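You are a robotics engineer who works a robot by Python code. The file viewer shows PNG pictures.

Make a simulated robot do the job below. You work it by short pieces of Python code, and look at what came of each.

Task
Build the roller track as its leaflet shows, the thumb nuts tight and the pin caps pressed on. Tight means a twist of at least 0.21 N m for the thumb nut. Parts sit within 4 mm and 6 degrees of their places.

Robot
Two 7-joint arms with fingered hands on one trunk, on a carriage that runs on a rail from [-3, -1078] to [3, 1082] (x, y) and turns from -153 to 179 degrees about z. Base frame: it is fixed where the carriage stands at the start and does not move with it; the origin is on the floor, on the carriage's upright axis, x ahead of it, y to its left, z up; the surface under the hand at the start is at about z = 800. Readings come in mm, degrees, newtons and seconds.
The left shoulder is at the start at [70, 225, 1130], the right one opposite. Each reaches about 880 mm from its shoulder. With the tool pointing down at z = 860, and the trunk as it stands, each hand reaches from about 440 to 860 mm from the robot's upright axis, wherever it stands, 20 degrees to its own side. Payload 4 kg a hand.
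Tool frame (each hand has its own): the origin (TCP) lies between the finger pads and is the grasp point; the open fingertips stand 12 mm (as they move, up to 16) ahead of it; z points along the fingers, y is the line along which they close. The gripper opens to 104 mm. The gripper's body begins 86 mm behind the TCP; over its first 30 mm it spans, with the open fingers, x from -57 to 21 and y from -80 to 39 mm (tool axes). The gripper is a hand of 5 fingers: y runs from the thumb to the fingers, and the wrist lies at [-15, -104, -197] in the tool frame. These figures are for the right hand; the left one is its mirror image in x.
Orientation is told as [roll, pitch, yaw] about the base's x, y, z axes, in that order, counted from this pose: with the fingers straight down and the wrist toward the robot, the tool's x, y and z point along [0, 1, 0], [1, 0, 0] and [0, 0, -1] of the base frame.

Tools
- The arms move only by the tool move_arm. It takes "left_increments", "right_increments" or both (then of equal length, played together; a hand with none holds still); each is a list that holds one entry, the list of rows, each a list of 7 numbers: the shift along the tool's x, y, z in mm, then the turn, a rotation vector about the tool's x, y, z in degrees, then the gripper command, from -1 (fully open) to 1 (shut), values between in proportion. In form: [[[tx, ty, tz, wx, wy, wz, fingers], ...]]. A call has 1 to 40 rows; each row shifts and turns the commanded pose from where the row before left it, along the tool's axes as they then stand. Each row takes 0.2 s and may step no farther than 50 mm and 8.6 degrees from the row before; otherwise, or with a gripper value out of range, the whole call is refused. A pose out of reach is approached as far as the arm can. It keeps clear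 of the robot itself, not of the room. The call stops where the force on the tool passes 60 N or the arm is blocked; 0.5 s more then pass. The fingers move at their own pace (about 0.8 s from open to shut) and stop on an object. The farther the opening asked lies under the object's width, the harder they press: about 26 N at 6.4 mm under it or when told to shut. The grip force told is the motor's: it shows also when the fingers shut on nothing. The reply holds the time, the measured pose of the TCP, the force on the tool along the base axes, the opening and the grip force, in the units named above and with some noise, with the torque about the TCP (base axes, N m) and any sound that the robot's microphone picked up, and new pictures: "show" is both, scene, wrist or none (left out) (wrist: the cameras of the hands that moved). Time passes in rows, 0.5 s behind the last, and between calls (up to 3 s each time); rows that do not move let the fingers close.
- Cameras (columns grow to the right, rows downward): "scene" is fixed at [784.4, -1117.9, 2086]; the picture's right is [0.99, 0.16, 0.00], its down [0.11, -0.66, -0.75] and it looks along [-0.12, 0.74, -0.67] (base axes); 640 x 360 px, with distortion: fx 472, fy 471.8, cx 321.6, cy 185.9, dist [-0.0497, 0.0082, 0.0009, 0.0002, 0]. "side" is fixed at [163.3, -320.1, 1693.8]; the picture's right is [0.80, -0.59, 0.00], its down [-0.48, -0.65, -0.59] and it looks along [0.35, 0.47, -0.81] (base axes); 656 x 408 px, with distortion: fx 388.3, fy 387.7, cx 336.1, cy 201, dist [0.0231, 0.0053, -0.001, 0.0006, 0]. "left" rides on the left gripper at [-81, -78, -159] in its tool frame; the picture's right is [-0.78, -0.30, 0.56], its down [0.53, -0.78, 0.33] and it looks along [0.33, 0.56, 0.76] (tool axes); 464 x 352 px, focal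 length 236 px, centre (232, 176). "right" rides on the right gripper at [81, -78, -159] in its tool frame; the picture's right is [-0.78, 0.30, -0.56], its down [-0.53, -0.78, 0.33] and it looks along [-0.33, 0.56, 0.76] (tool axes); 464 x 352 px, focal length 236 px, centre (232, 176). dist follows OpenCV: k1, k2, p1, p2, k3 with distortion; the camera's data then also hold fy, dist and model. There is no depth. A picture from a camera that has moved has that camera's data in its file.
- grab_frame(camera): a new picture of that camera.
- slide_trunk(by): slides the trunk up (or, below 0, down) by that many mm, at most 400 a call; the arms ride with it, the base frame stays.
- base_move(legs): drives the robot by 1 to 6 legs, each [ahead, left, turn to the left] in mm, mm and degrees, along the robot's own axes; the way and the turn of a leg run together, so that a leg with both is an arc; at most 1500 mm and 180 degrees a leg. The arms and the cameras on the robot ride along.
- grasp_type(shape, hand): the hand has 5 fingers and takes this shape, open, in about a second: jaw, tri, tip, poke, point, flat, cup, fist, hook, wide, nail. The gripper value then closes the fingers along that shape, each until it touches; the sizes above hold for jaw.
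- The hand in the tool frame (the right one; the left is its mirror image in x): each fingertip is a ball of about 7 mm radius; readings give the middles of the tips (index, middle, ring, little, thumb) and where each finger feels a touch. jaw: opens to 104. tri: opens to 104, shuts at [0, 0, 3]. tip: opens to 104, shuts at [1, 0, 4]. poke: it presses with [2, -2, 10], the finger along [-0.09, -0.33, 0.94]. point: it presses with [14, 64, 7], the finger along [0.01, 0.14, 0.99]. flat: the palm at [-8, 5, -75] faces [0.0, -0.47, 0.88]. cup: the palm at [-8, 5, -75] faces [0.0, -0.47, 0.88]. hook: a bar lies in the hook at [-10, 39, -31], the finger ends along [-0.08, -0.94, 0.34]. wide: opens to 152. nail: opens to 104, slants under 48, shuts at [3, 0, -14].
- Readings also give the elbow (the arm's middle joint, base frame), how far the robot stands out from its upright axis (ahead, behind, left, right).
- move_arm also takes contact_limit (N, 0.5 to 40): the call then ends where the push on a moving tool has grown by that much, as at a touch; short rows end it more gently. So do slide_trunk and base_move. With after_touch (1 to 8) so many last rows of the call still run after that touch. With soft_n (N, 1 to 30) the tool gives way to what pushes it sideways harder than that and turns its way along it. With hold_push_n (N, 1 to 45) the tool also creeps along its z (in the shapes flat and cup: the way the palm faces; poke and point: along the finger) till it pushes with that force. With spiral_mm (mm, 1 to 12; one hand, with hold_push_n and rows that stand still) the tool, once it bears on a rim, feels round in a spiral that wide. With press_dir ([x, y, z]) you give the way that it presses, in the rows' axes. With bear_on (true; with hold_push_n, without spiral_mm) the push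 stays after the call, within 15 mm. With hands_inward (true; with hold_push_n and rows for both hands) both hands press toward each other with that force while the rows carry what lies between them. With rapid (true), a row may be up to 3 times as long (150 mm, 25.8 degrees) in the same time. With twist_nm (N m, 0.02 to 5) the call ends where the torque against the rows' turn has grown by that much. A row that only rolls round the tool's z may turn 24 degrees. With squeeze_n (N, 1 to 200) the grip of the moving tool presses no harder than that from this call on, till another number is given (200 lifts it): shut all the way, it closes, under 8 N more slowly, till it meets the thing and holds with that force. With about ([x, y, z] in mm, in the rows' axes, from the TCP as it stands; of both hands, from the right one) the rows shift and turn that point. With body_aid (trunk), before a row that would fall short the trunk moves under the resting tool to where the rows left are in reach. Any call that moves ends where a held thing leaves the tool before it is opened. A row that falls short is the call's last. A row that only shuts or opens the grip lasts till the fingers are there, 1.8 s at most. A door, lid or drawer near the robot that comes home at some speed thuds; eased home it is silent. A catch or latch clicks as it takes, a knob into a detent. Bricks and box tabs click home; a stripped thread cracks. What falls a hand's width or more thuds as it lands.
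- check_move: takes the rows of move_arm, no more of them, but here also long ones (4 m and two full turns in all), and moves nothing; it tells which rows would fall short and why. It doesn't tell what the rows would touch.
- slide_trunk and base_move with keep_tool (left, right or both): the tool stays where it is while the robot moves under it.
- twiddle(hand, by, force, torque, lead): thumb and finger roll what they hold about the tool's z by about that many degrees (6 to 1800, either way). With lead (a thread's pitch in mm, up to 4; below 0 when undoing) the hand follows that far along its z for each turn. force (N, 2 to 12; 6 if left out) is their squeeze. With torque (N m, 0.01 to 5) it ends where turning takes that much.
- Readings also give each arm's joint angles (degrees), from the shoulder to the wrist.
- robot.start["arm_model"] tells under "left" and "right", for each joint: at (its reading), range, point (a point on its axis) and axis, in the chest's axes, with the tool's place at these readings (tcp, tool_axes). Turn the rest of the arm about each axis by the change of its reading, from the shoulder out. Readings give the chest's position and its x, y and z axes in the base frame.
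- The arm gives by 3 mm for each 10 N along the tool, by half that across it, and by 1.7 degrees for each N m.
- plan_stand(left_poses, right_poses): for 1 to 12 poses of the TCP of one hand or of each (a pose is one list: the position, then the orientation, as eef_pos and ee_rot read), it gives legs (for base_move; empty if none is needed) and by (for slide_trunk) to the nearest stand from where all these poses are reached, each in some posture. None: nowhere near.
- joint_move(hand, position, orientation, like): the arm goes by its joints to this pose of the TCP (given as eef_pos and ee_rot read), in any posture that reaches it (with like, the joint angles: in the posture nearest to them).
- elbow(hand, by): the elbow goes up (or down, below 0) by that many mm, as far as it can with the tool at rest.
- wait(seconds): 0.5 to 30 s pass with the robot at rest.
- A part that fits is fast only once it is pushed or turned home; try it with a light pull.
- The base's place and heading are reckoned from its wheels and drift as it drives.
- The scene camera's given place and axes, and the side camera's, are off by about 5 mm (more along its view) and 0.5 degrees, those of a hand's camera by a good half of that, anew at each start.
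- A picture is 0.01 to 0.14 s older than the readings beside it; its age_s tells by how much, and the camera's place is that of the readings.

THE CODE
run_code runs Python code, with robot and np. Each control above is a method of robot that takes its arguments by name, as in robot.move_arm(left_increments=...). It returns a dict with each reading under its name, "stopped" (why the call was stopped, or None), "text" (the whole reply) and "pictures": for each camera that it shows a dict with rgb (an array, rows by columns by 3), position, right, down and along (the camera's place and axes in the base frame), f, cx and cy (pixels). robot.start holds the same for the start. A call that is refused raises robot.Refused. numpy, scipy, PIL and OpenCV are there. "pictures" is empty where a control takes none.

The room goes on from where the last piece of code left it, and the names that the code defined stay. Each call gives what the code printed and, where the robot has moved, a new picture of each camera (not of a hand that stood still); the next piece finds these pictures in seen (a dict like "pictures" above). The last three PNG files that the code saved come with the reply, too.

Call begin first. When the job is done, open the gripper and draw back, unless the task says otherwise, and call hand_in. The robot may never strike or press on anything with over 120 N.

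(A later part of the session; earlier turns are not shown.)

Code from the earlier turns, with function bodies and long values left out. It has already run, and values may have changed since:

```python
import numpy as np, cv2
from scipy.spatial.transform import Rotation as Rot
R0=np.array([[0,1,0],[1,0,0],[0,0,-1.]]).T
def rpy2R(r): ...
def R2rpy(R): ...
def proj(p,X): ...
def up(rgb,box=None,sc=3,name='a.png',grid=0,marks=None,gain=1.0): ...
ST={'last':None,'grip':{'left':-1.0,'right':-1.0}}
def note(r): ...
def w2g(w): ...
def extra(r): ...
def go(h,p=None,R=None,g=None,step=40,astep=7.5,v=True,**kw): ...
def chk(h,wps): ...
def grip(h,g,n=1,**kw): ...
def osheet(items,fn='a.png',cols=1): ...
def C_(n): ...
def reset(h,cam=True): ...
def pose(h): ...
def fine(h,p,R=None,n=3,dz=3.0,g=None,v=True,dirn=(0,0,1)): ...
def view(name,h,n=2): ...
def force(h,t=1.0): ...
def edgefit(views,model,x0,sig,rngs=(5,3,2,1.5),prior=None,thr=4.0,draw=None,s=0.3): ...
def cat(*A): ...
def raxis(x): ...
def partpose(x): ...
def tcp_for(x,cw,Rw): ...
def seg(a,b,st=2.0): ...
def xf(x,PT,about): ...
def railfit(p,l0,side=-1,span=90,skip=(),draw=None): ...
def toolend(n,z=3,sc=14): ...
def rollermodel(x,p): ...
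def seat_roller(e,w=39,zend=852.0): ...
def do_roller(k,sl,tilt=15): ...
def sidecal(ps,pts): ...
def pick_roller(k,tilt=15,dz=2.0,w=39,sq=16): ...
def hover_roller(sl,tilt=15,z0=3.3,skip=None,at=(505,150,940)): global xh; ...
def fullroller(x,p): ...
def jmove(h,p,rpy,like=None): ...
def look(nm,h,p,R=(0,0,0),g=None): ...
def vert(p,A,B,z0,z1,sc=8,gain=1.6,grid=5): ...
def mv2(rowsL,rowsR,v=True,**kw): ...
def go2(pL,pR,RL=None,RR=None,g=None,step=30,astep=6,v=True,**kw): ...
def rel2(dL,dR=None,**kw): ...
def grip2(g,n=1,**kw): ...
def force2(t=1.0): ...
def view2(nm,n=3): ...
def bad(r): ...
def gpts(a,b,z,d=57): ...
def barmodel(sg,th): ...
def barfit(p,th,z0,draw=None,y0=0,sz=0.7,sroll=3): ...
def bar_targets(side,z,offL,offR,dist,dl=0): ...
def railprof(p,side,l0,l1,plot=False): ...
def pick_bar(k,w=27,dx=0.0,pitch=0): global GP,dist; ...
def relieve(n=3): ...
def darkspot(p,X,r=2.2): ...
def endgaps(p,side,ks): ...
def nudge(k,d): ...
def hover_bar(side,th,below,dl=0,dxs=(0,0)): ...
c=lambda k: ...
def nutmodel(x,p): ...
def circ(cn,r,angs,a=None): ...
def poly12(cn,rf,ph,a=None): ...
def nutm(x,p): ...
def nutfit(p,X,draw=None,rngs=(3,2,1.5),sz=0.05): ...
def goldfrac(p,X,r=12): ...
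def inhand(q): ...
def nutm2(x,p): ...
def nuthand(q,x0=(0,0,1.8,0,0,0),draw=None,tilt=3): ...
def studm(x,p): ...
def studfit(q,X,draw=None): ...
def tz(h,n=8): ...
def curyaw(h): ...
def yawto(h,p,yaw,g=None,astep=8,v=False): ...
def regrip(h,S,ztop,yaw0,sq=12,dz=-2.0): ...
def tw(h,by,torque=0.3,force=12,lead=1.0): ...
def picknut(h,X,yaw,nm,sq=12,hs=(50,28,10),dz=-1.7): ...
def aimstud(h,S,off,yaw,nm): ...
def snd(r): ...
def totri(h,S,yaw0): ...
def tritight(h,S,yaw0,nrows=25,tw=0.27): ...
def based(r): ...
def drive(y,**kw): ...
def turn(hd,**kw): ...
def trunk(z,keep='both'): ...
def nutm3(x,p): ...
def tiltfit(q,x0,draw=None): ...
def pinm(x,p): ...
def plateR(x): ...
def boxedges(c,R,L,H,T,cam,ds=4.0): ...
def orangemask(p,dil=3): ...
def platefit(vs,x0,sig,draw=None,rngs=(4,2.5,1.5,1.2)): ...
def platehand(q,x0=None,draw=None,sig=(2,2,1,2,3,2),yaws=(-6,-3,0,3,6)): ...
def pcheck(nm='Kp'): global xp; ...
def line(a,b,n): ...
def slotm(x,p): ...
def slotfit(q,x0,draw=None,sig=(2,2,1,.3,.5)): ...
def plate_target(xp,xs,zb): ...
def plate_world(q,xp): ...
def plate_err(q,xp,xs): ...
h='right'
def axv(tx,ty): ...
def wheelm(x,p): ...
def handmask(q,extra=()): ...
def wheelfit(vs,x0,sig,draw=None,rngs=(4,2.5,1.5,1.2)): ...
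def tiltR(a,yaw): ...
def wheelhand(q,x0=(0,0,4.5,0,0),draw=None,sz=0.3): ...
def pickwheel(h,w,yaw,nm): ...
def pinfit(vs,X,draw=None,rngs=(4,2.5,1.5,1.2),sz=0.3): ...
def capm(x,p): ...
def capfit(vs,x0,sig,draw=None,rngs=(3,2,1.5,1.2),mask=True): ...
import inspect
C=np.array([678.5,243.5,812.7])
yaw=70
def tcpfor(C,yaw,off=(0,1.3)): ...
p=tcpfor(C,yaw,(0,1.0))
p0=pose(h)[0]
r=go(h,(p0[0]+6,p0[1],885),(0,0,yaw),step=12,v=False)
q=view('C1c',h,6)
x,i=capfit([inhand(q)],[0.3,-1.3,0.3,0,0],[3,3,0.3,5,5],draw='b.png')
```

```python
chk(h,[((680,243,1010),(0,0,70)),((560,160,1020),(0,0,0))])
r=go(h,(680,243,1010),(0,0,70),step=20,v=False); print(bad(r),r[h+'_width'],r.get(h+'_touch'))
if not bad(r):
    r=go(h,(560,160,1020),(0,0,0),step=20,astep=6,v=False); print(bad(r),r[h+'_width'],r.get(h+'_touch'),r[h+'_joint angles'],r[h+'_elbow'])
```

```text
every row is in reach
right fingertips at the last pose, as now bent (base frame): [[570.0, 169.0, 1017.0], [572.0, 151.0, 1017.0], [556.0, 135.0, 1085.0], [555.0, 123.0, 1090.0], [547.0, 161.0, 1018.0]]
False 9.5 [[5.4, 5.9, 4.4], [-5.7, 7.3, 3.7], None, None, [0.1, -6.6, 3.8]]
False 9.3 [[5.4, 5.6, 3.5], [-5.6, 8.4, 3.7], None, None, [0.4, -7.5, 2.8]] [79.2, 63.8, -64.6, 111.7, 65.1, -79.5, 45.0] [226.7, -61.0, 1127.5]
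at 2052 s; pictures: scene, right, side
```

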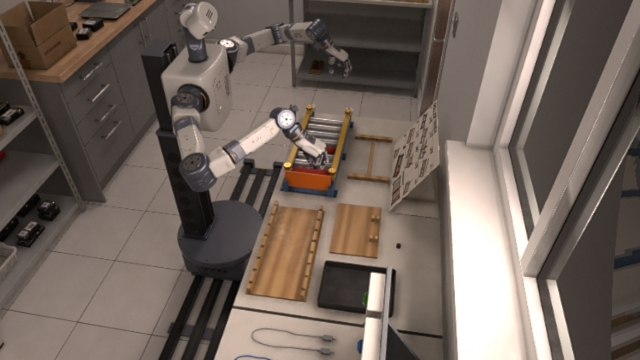

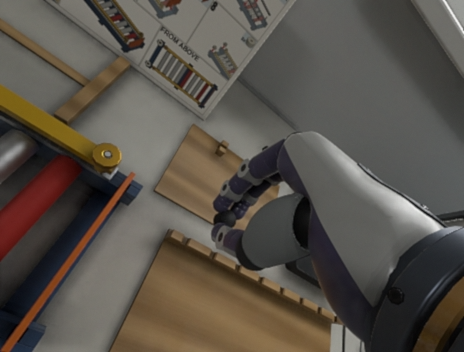

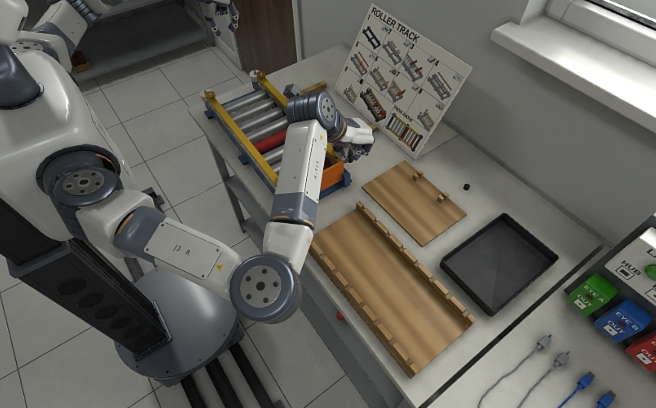

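```python
r=trunk(1230); r=drive(930); print(r[h+'_width'],r.get(h+'_touch'))
P=np.array([617.2,752.1,891.5])
chk(h,[((P[0],P[1],1000),(0,0,0)),((P[0],P[1],890),(0,0,0))])
r=go(h,(P[0]+10,P[1]-5,960),(0,0,0),step=15,v=False); print(bad(r),r[h+'_width'],r.get(h+'_touch'))
q=view('K1h',h,3); up(q,None,2.5,'a.png',marks=proj(q,[P]))
x,i=wheelfit([q],[P[0],P[1],880.5,0,0],[3,3,0.2,.2,.2],draw='b.png'); print(x,i['inl'],i['med'])
```

```text
base [-2.0, 459.9, -0.9] chest z 1230.8 None | L [ 560.6  781.  1041.2] [ 0.1 -0.   0. ] | R [ 560.7  159.7 1019.7] [ 0.3  0.1 -0.3] []
base [1.5, 932.5, -1.2] chest z 1232.7 None | L [ 560.4 1248.7 1042.4] [ 0.2 -0.1  0.1] | R [ 561.9  627.2 1019.4] [ 0.1 -0.1 -0.2] []
10.0 [[4.7, 5.6, 4.0], [-7.6, 7.3, 3.5], None, None, [-1.1, -7.6, 2.9]]
every row is in reach
right fingertips at the last pose, as now bent (base frame): [[627.0, 762.0, 887.0], [629.0, 744.0, 887.0], [613.0, 728.0, 956.0], [611.0, 716.0, 961.0], [604.0, 753.0, 888.0]]
False 9.8 [[3.7, 6.1, 3.8], [-6.8, 6.8, 3.3], None, None, [0.1, -7.2, 3.5]]
[617.5 751.  880.5   0.   -0. ] 76 0.14
at 2061 s; pictures: scene, right, left, side, a.png, b.png
```

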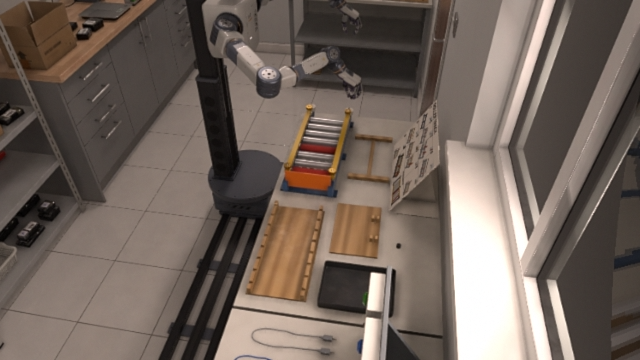

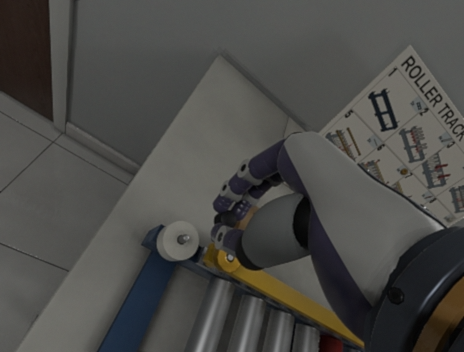

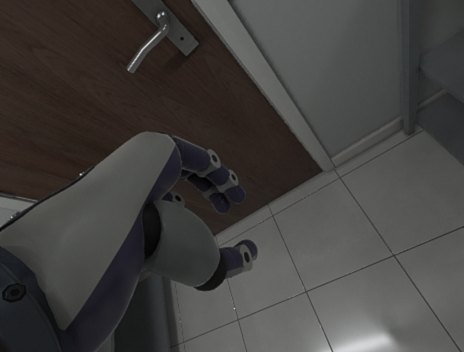

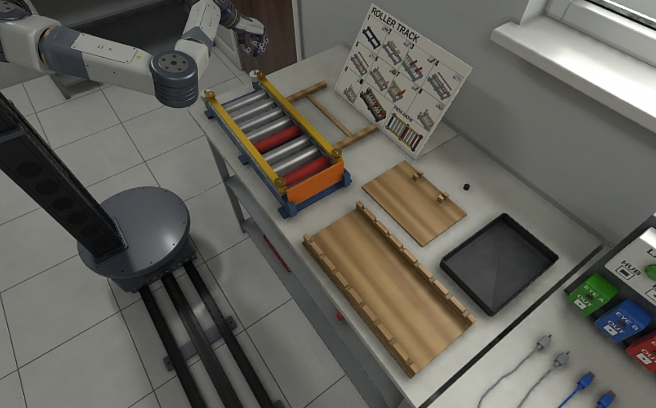

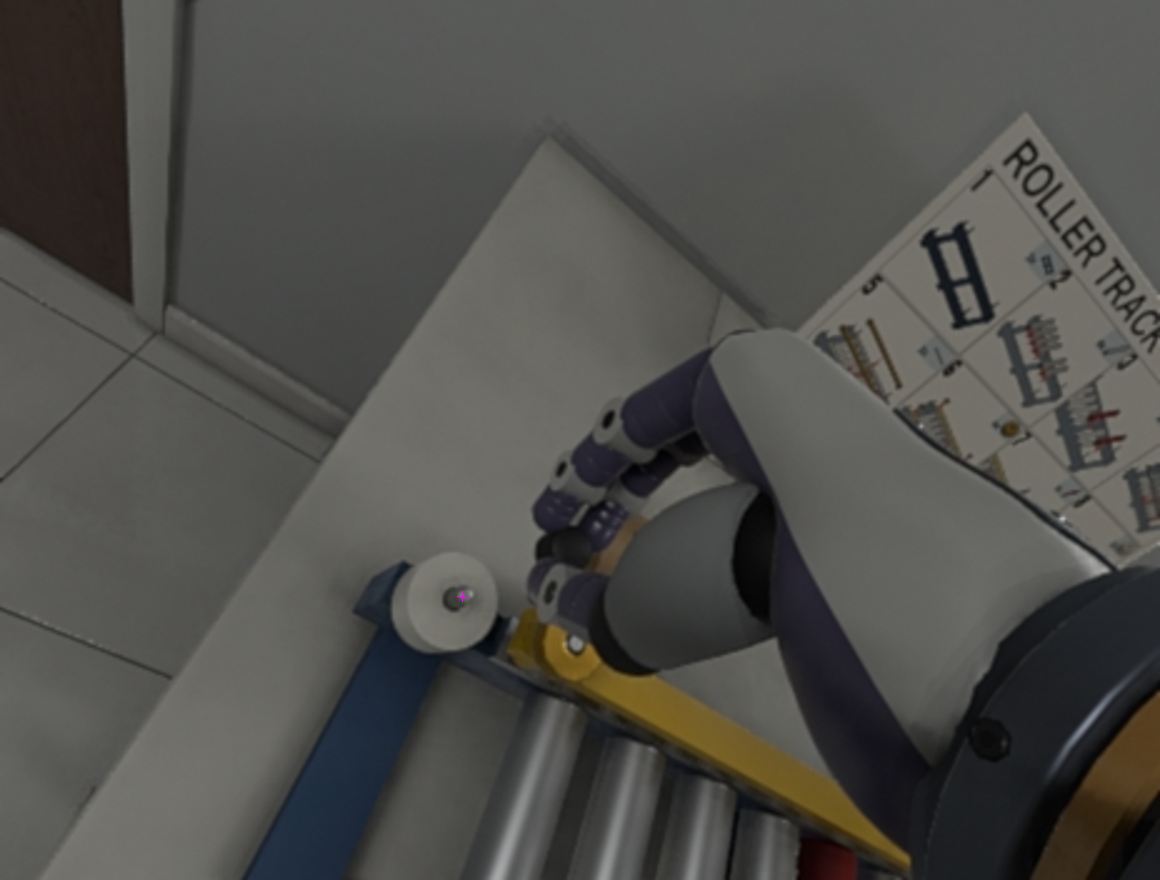

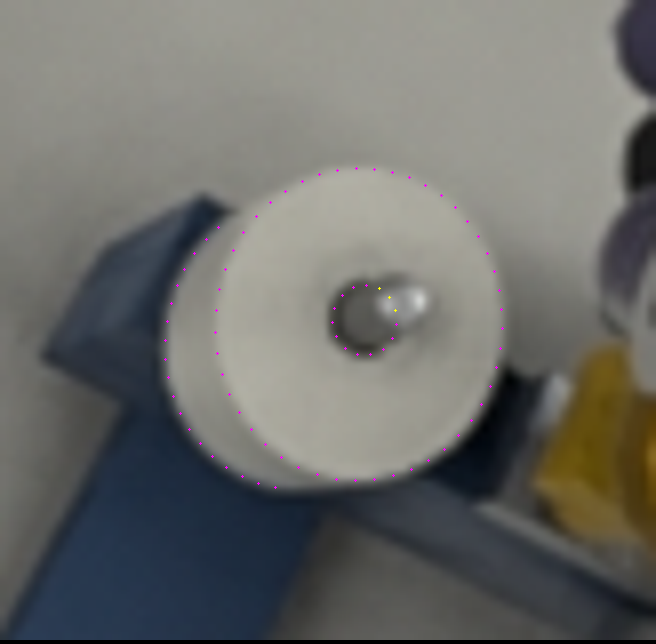

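```python
P=np.array([617.4,751.3,891.5]); V=[]
for k,(dx,dy,z) in enumerate([(8,0,935),(10,-3,922),(0,-2,922),(-4,3,928)]):
    r=go(h,(P[0]+dx,P[1]+dy,z),(0,0,0),step=6,contact_limit=3,v=False)
    if bad(r): print('!!',r['stopped'],extra(r)); break
    q=view('K1_%d'%k,h,4); V.append(q)
    x,i=wheelfit([q],[P[0],P[1],880.5,0,0],[3,3,0.2,.2,.2]); print(k,'wheel',x,i['inl'],i['med'])
def crop(q,X,w=28,sc=9,gain=1.5,marks=None):
    u=proj(q,X); return up(q,(u[0]-w,u[1]-w,u[0]+w,u[1]+w),sc,None,gain=gain,marks=None if marks is None else proj(q,marks))
osheet([crop(q,[P[0],P[1],886],marks=[P,[P[0],P[1],880.5]]) for q in V],'a.png',2)
```

```text
0 wheel [616.9 751.6 880.5   0.   -0. ] 68 0.15
1 wheel [617.  752.2 880.5  -0.   -0. ] 64 0.16
2 wheel [616.8 752.5 880.5   0.   -0. ] 63 0.18
3 wheel [617.  752.5 880.5  -0.   -0. ] 62 0.19
at 2067 s; pictures: scene, right, side, a.png
```

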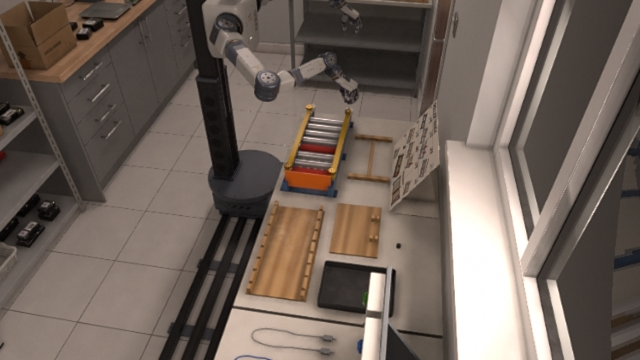

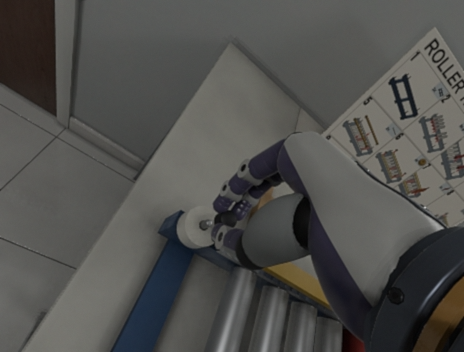

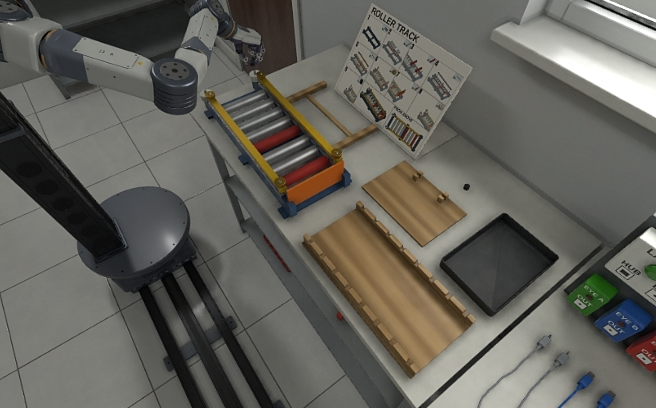

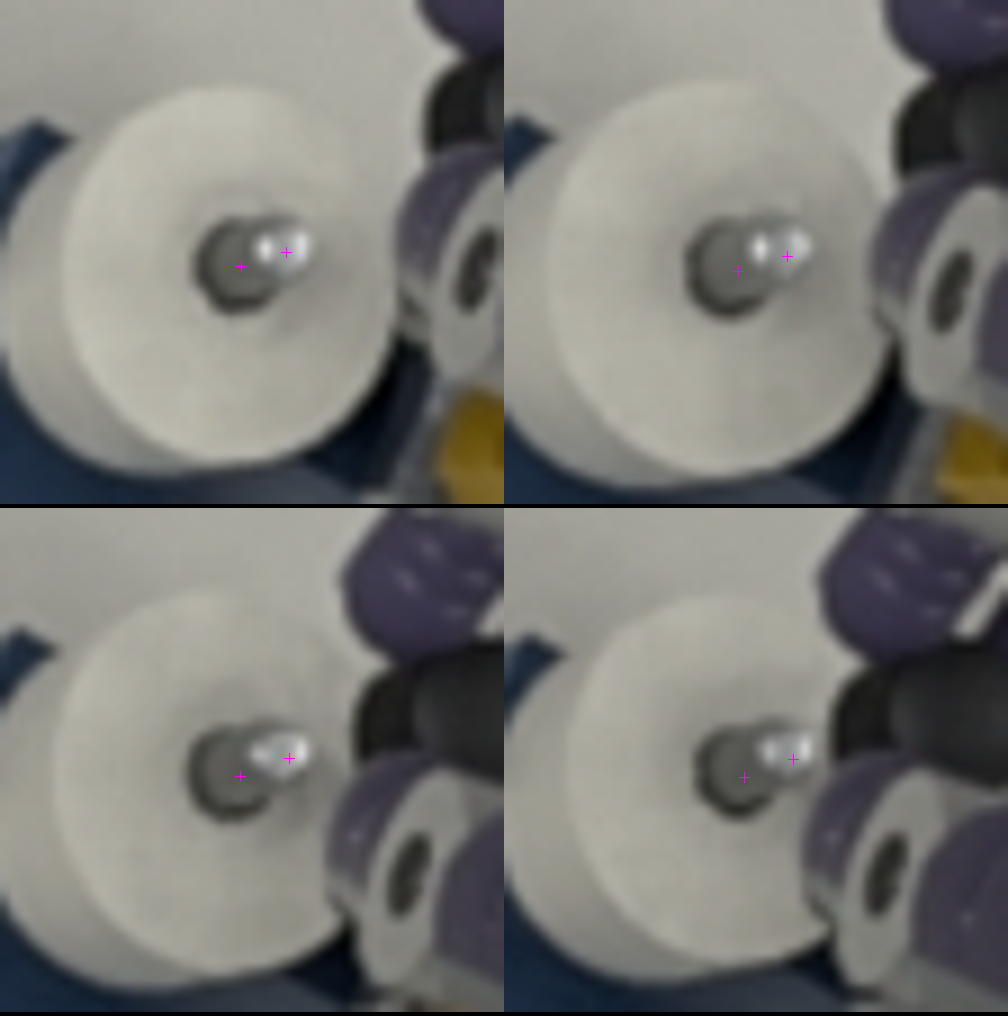

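```python
x,i=wheelfit(V+[C_('K1h')],[617,752,880.5,0,0],[3,3,2,.2,.2]); print(x,i['inl'],i['med'])
x,i=wheelfit(V,[617,752,880.5,0,0,20,4.5,20],[3,3,2,.2,.2,0.5,0.5,.2]); print(x,i['inl'],i['med'])
def caphand(q,x0=(0.3,-1.4,0.3,0,0),draw=None,tilt=4):
    d=inhand(q); m=np.ones((352,464),np.uint8)
    # hide the three tips and the thumb by fixed discs / polygon
    for t in (q['tips'][0],q['tips'][1],q['tips'][4]):
        uv=proj(d,R0@t); cv2.circle(m,tuple(int(round(a)) for a in uv),10,0,-1)
    d['mask']=m
    return edgefit([d],capm,x0,[2,2,0.3,tilt,tilt],rngs=(2,1.5,1.2),draw=draw,thr=3)
for q in V+[C_('C1c')]:
    x,i=caphand(q); x2,i2=capfit([inhand(q)],[0.3,-1.3,0.3,0,0],[3,3,0.3,4,4]); print(x,i['inl'],i['med'],'|',x2,i2['inl'])
x,i=caphand(V[0],draw='b.png')
osheet([up(qq,(200,190,250,245),10,None,gain=2.2) for qq in (C_('C1c'),V[0],V[1],V[3])],'a.png',2)
```

```text
[617.1 751.9 880.1  -0.   -0. ] 281 0.36
[617.3 752.1 880.3   0.   -0.   20.2   5.1  20.1] 253 0.22
[ 0.4 -1.9  0.3  0.3  0.8] 11 0.04 | [-0.3 -1.9  0.3  1.1  1.1] 19
[ 0.5 -2.2  0.3  0.5  0.7] 12 0.04 | [ 0.2 -2.2  0.3  0.6  0.9] 12
[ 0.3 -2.   0.3 -0.4  0.6] 13 0.07 | [ 0.1 -2.   0.3  0.5  0.8] 17
[ 0.4 -1.9  0.3  0.1  1.1] 12 0.06 | [-0.1 -2.1  0.3  0.7  0.8] 18
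[ 0.5 -1.4  0.3  0.2  0.8] 14 0.03 | [ 0.3 -1.4  0.3  0.5  0.9] 17
at 2067 s; pictures: b.png, a.png
```

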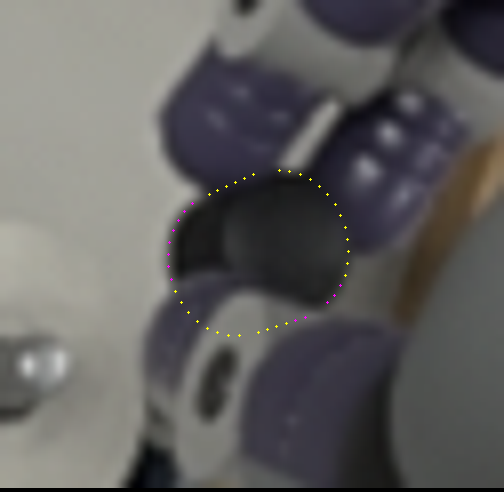

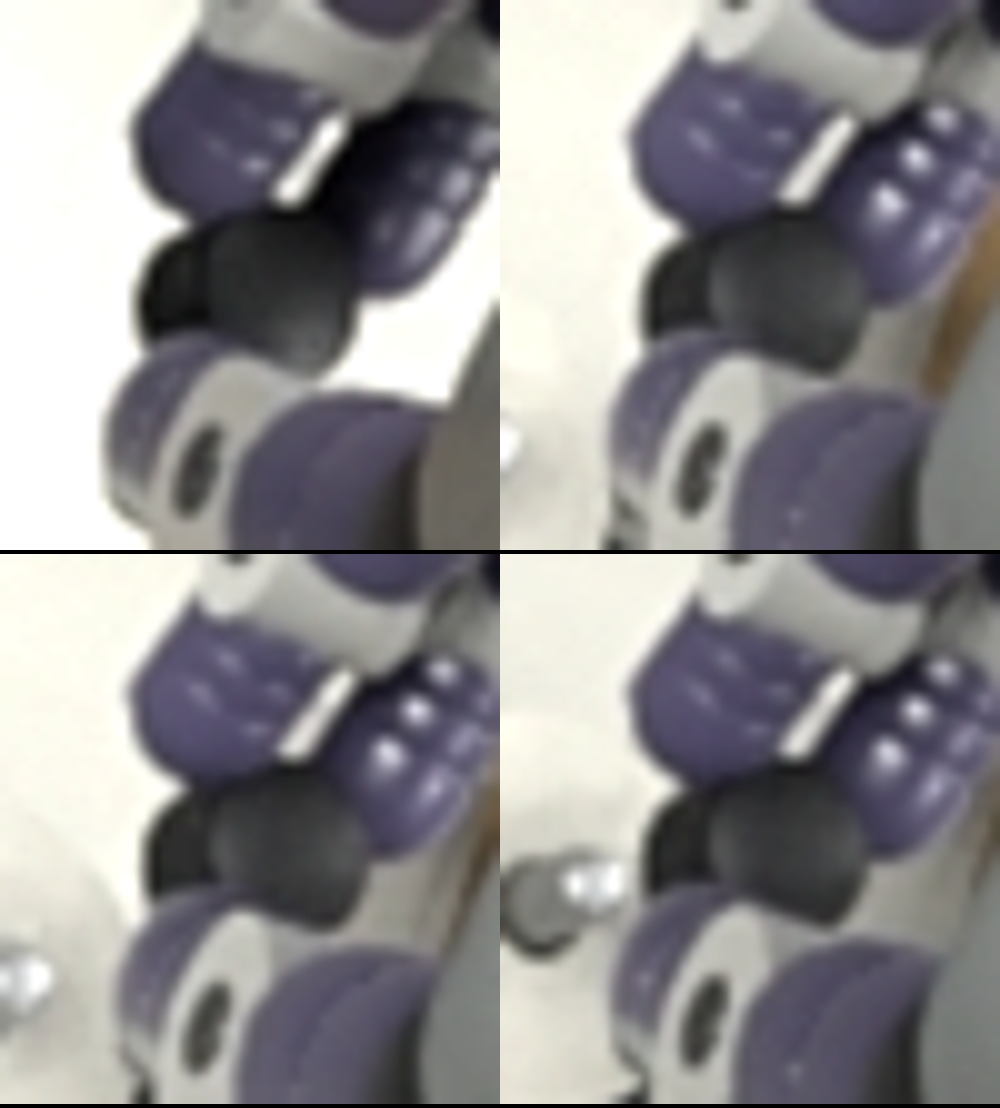

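```python
P=np.array([617.2,752.2,891.5]); off=np.array([0.3,-2.1])
T=np.r_[P[:2]-off,908]
r=go(h,(T[0],T[1],918),(0,0,0),step=5,contact_limit=3,v=False); print(bad(r))
r=fine(h,T,(0,0,0))
q=view('K1a',h,4)
xw,i=wheelfit([q],[P[0],P[1],880.3,0,0],[2,2,0.1,.2,.2],draw='b.png'); xc,ic=caphand(q)
print('wheel',xw,i['inl'],i['med'],'cap',xc,ic['inl'],'tcp',q['tcp'],q['rot'],'cap world',q['tcp']+(rpy2R(q['rot'])@R0.T)@(xc[:3]+[0,0,-12.2]))
up(q,(185,185,255,255),10,'a.png',gain=1.6)
```

```text
False
fine right est [616.8 754.4 908.1] [-0.0, 0.01, -0.13] F [-0.1, 0.0, 0.2] w 8.9
wheel [617.5 751.5 880.3  -0.   -0. ] 49 0.21 cap [ 0.2 -2.   0.3 -0.4  0.6] 13 tcp [616.8 754.4 908.1] [-0.   0.  -0.1] cap world [617.1 752.4 896.2]
at 2070 s; pictures: scene, right, side, b.png, a.png
```

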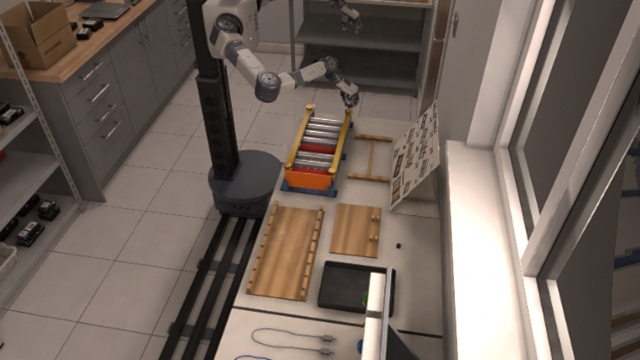

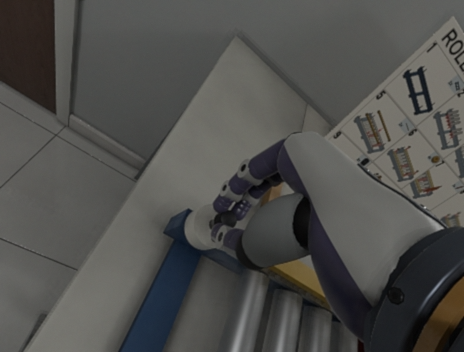

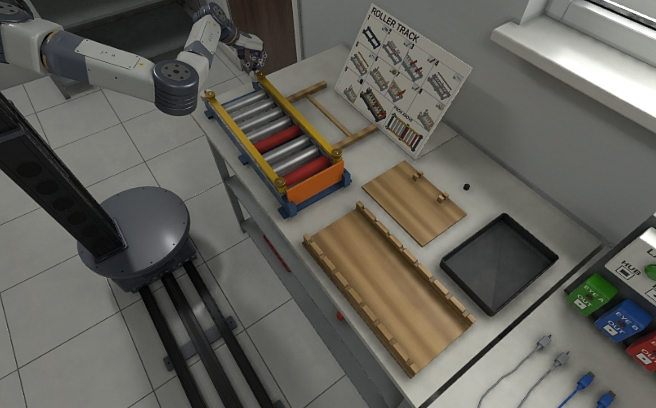

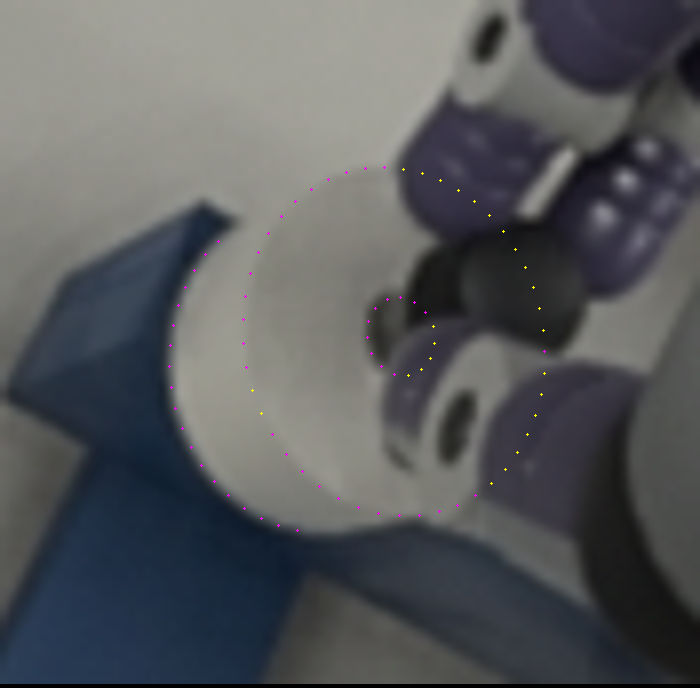

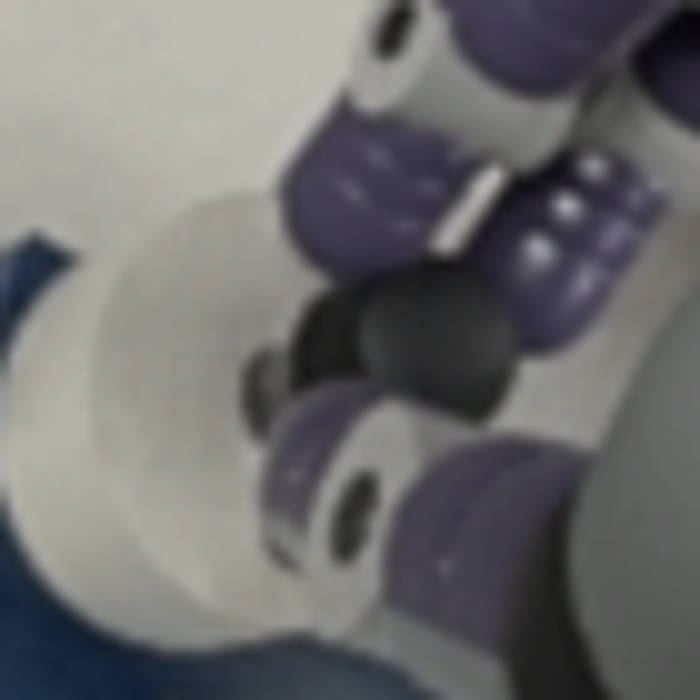

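```python
T=np.array([617.05,753.9,906.5]); r=fine(h,T,(0,0,0),dz=2.0)
F0=force(h); print(F0)
r=go(h,(T[0],T[1],893.5),(0,0,0),step=0.8,contact_limit=2.0); print(r['stopped'],snd(r),pose(h)[0]); print(force(h)-F0)
q=view('K1b',h,4); xc,ic=caphand(q,draw='b.png'); print('cap',xc,ic['inl'],q['tcp'])
up(q,(185,185,255,255),10,'a.png',gain=1.6)
```

```text
fine right est [616.9 754.1 906.4] [-0.0, 0.01, -0.12] F [0.9, 0.3, -0.1] w 8.9
[ 0.  -0.2 -0.1]
t=2077.4 right pos=[617.1, 754.2, 895.8] rot=[-0.1, 0.0, -0.4] F=[-1.5, -0.6, 1.3] T=[0.01, 0.0, -0.03] w=9.8 gf=4.8 stop=stopped in row 17 (right hand): the force on the tool changed by as much as was asked; the commanded pose now lies on the row's line, as far along as the tool got est [616.9 754.3 895.7] right_touch: [[4.1, 5.8, 4.6], [-7.5, 6.6, 3.2], -, -, [-1.1, -6.6, 3.0]] | stopped in row 17 (right hand): the force on the tool changed by as much as was asked; the commanded pose now lies on the row's line, as far along as the tool got
stopped in row 17 (right hand): the force on the tool changed by as much as was asked; the commanded pose now lies on the row's line, as far along as the tool got [] [616.9 754.3 895.7]
[0.  0.3 1.6]
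cap [ 0.4 -2.3  0.3 -0.6 -0.2] 10 [616.9 754.3 895.7]
at 2079 s; pictures: scene, right, side, b.png, a.png
```

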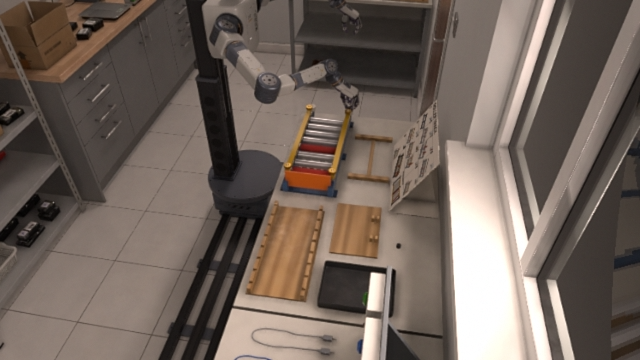

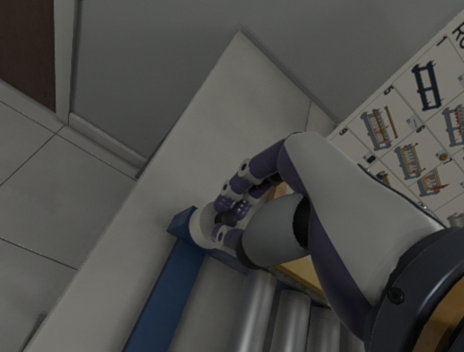

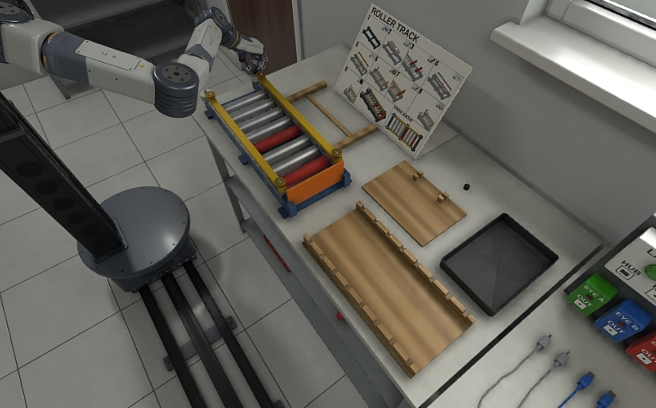

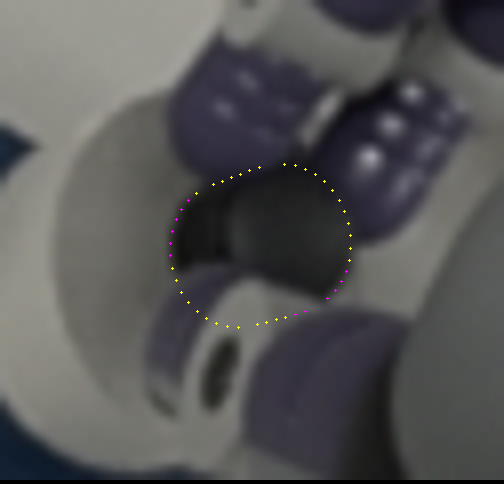

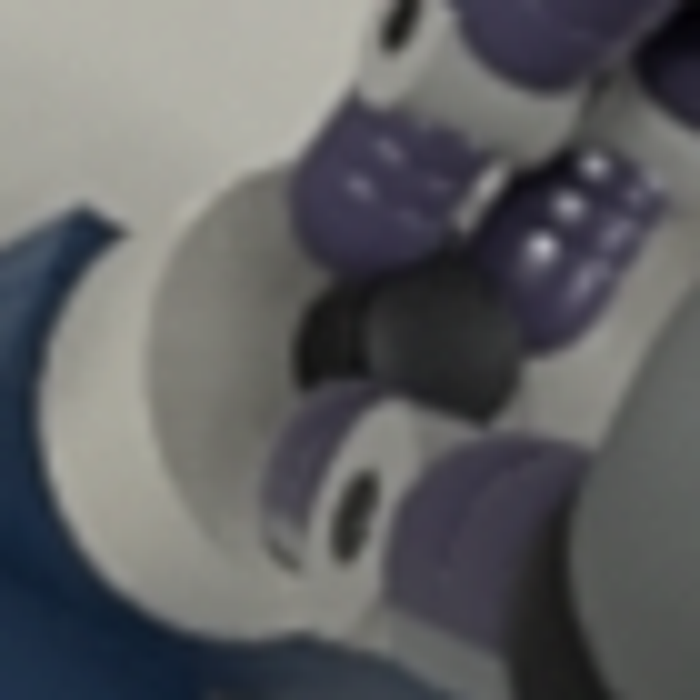

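```python
r=grip(h,w2g(16),2,v=False); r=grip(h,w2g(28),2,v=False); print(r[h+'_width'],r.get(h+'_touch'))
r=go(h,(T[0],T[1],915),(0,0,0),step=4,contact_limit=3,v=False); print(bad(r))
VK=[]
for k,(dx,dy,z) in enumerate([(0,2,915),(6,-6,930),(-6,10,925)]):
    r=go(h,(P[0]+dx,P[1]+dy,z),(0,0,0),step=6,contact_limit=3,v=False)
    q=view('K1c%d'%k,h,4); VK.append(q)
    xw,i=wheelfit([q],[P[0],P[1],880.3,0,0],[2,2,0.1,.2,.2]); xc,ic=capfit([q],[xw[0],xw[1],895.5,0,0],[.05,.05,3,.1,.1],draw='b.png')
    print(xw,i['inl'],'cap',xc,ic['inl'],ic['med'])
osheet([crop(q,[P[0],P[1],886]) for q in VK],'a.png',3)
```

```text
28.2 None
False
[617.5 752.  880.3  -0.    0. ] 46 cap [617.5 752.  897.6  -0.   -0. ] 44 0.25
[616.9 751.9 880.3  -0.   -0. ] 46 cap [617.  751.9 897.6  -0.   -0. ] 42 0.29
[616.7 751.7 880.3  -0.   -0. ] 39 cap [616.8 751.7 897.4  -0.   -0. ] 38 0.28
at 2088 s; pictures: scene, right, side, b.png, a.png
```

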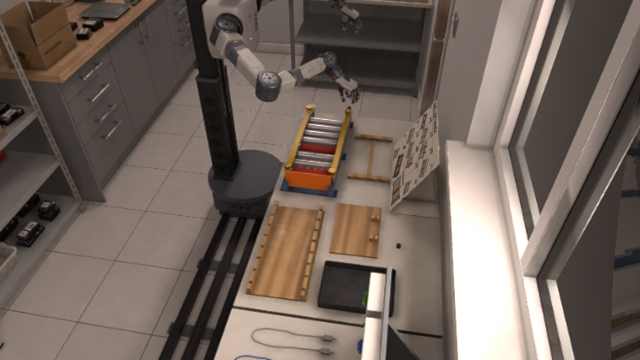

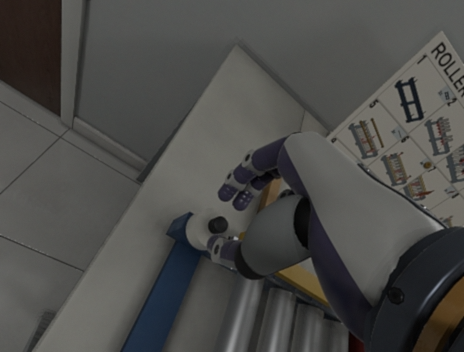

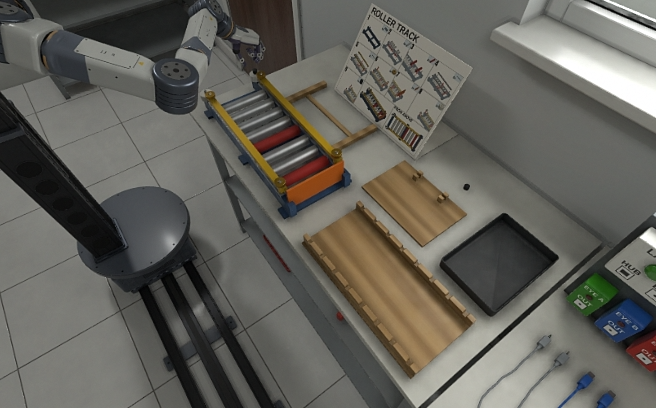

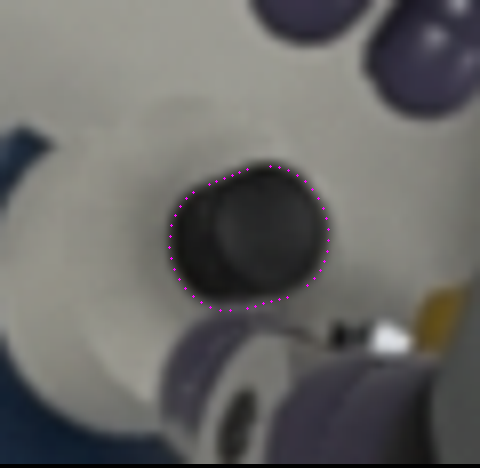

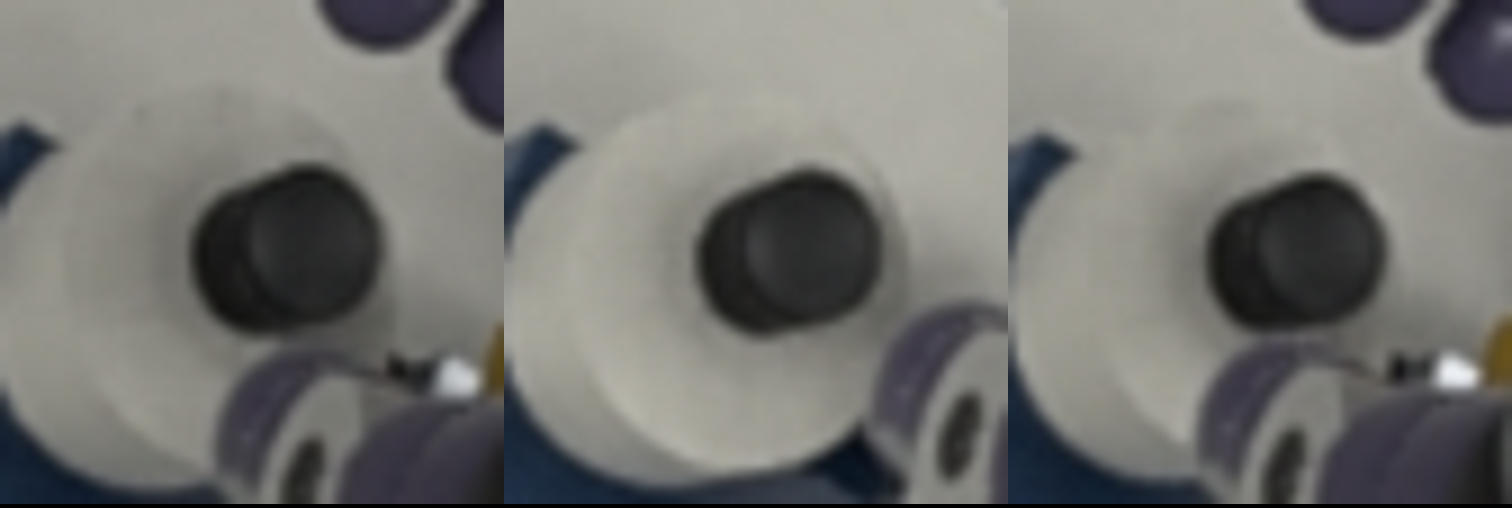

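```python
r=go(h,(P[0],P[1],965),(0,0,0),step=10,v=False)
r=note(robot.grasp_type(shape='poke',hand=h)); reset(h); ST['grip'][h]=-1
print(r['text'])
q=view('K1p',h,3); up(q,None,2.5,'a.png')
```

```text
time_s: 2091.0
left_eef_pos: [561.2, 1249.9, 1041.4]
left_ee_rot: [0.1, -0.1, 0.1]
left_force: [0.1, 0.1, 0.7]
left_ft_torque: [-0.02, 0.0, 0.01]
left_width: 31.4
left_grasp_force: 0.1
left_shape: tri
left_fingertips: [[-7.4, 22.2, 3.9], [8.5, 22.8, 3.9], [25.3, -6.6, -56.8], [36.0, -9.6, -60.9], [0.2, -22.7, 2.4]]
left_joint angles: [64.1, 68.3, -57.4, 113.3, 59.3, -73.9, 43.9]
left_elbow: [211.0, 1462.9, 1178.4]
right_eef_pos: [616.3, 752.3, 966.5]
right_ee_rot: [-0.1, 0.0, 0.1]
right_force: [-0.2, 0.0, -0.2]
right_ft_torque: [0.0, -0.04, -0.01]
right_width: 0.1
right_grasp_force: 0.0
right_shape: poke
right_fingertips: [[2.4, 2.3, 3.4], [-9.0, -3.9, -41.8], [-24.8, -6.3, -52.5], [-38.3, -8.0, -56.5], [13.5, 1.4, -37.1]]
right_joint angles: [69.5, 42.7, -74.1, 101.2, 44.7, -73.5, 58.2]
right_elbow: [315.0, 487.8, 1145.2]
trunk travel left (down, up): [-726.0, 214.0]
robot x, y, heading: [-1.4, 933.2, -0.9]
stands out: [662.0, 228.0, 610.0, 2231.0]
chest position: [1.5, 931.3, 1230.3]
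chest axes: [[0.9999, -0.0148, 0.0001], [0.0148, 0.9999, 0.0], [-0.0001, 0.0, 1.0]]
at 2092 s; pictures: scene, right, side, a.png
```

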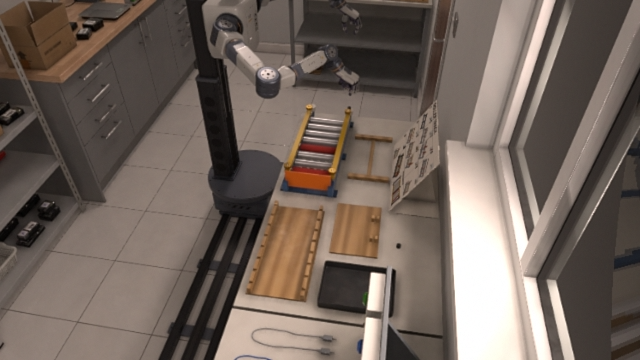

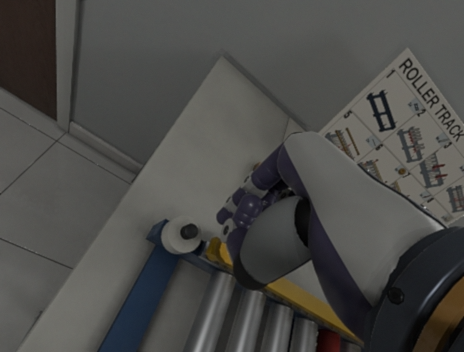

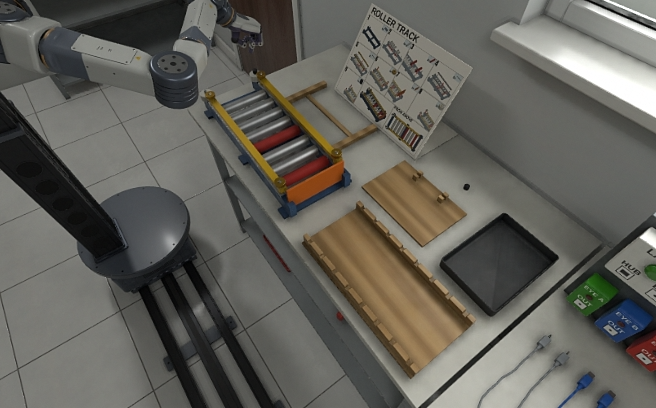

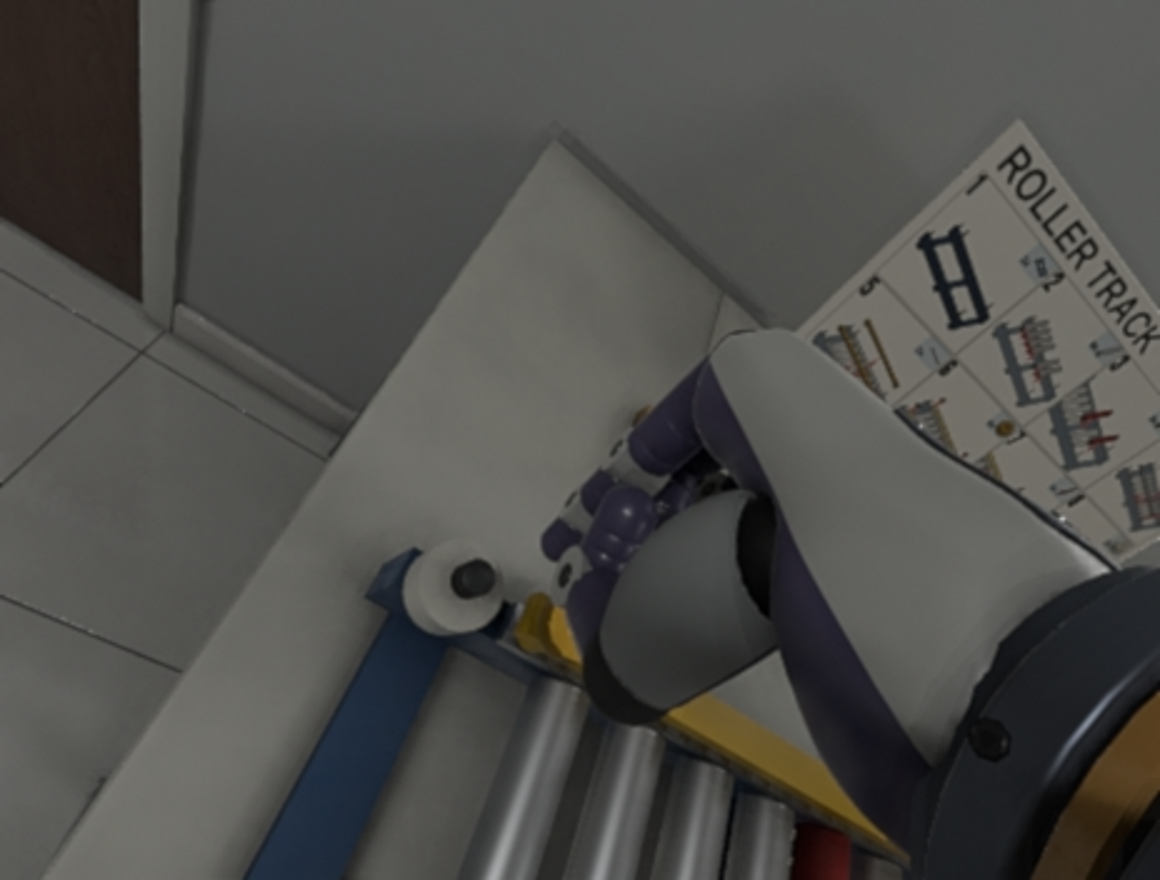

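```python
fd=np.array([-0.09,-0.33,0.94]); fd/=np.linalg.norm(fd)
def pokeR(yaw):
    R=rpy2R((0,0,yaw)); a=R@fd; b=np.array([0,0,-1.]); v=np.cross(a,b); s=np.linalg.norm(v)
    return Rot.from_rotvec(v/s*np.arcsin(s)).as_matrix()@R
def tipmean(h,n=8,k=0):
    A=[]
    for i in range(n):
        r=note(robot.wait(seconds=0.5)); A.append(r[h+'_fingertips'][k])
    return np.mean(A,0)
Rp=pokeR(0); print(R2rpy(Rp))
tc=tipmean(h); print('tip',tc)
def poketcp(X,R,tc): return np.array(X)+[0,0,7]-R@tc
Ct=np.array([617.1,751.9,897.5])
chk(h,[(poketcp(Ct+[0,0,40],Rp,tc),Rp),(poketcp(Ct-[0,0,15],Rp,tc),Rp)])
r=go(h,poketcp(Ct+[0,0,45],Rp,tc),Rp,step=10,astep=4,v=False); print(bad(r))
r=go(h,poketcp(Ct+[0,0,14],Rp,tc),Rp,step=6,contact_limit=3,v=False); print(bad(r))
q=view('K1q',h,3); xc,ic=capfit([q],[*Ct,0,0],[2,2,.05,.1,.1],draw='b.png'); xw,i=wheelfit([q],[P[0],P[1],880.3,0,0],[2,2,0.1,.2,.2]); print(xc,ic['inl'],xw,i['inl'])
tw_=q['tcp']+rpy2R(q['rot'])@tc
up(q,(165,165,285,285),8,'a.png',gain=1.6,marks=proj(q,[tw_,Ct]))
```

```text
[  5.5 -19.3  -0.9]
tip [ 2.  -0.9  3.7]
every row is in reach
right fingertips at the last pose, as now bent (base frame): [[619.0, 753.0, 890.0], [599.0, 737.0, 934.0], [593.0, 720.0, 939.0], [590.0, 708.0, 944.0], [601.0, 753.0, 930.0]]
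False
False
[617.  751.1 897.5  -0.   -0. ] 44 [617.3 750.6 880.3   0.   -0. ] 51
at 2100 s; pictures: scene, right, side, b.png, a.png
```

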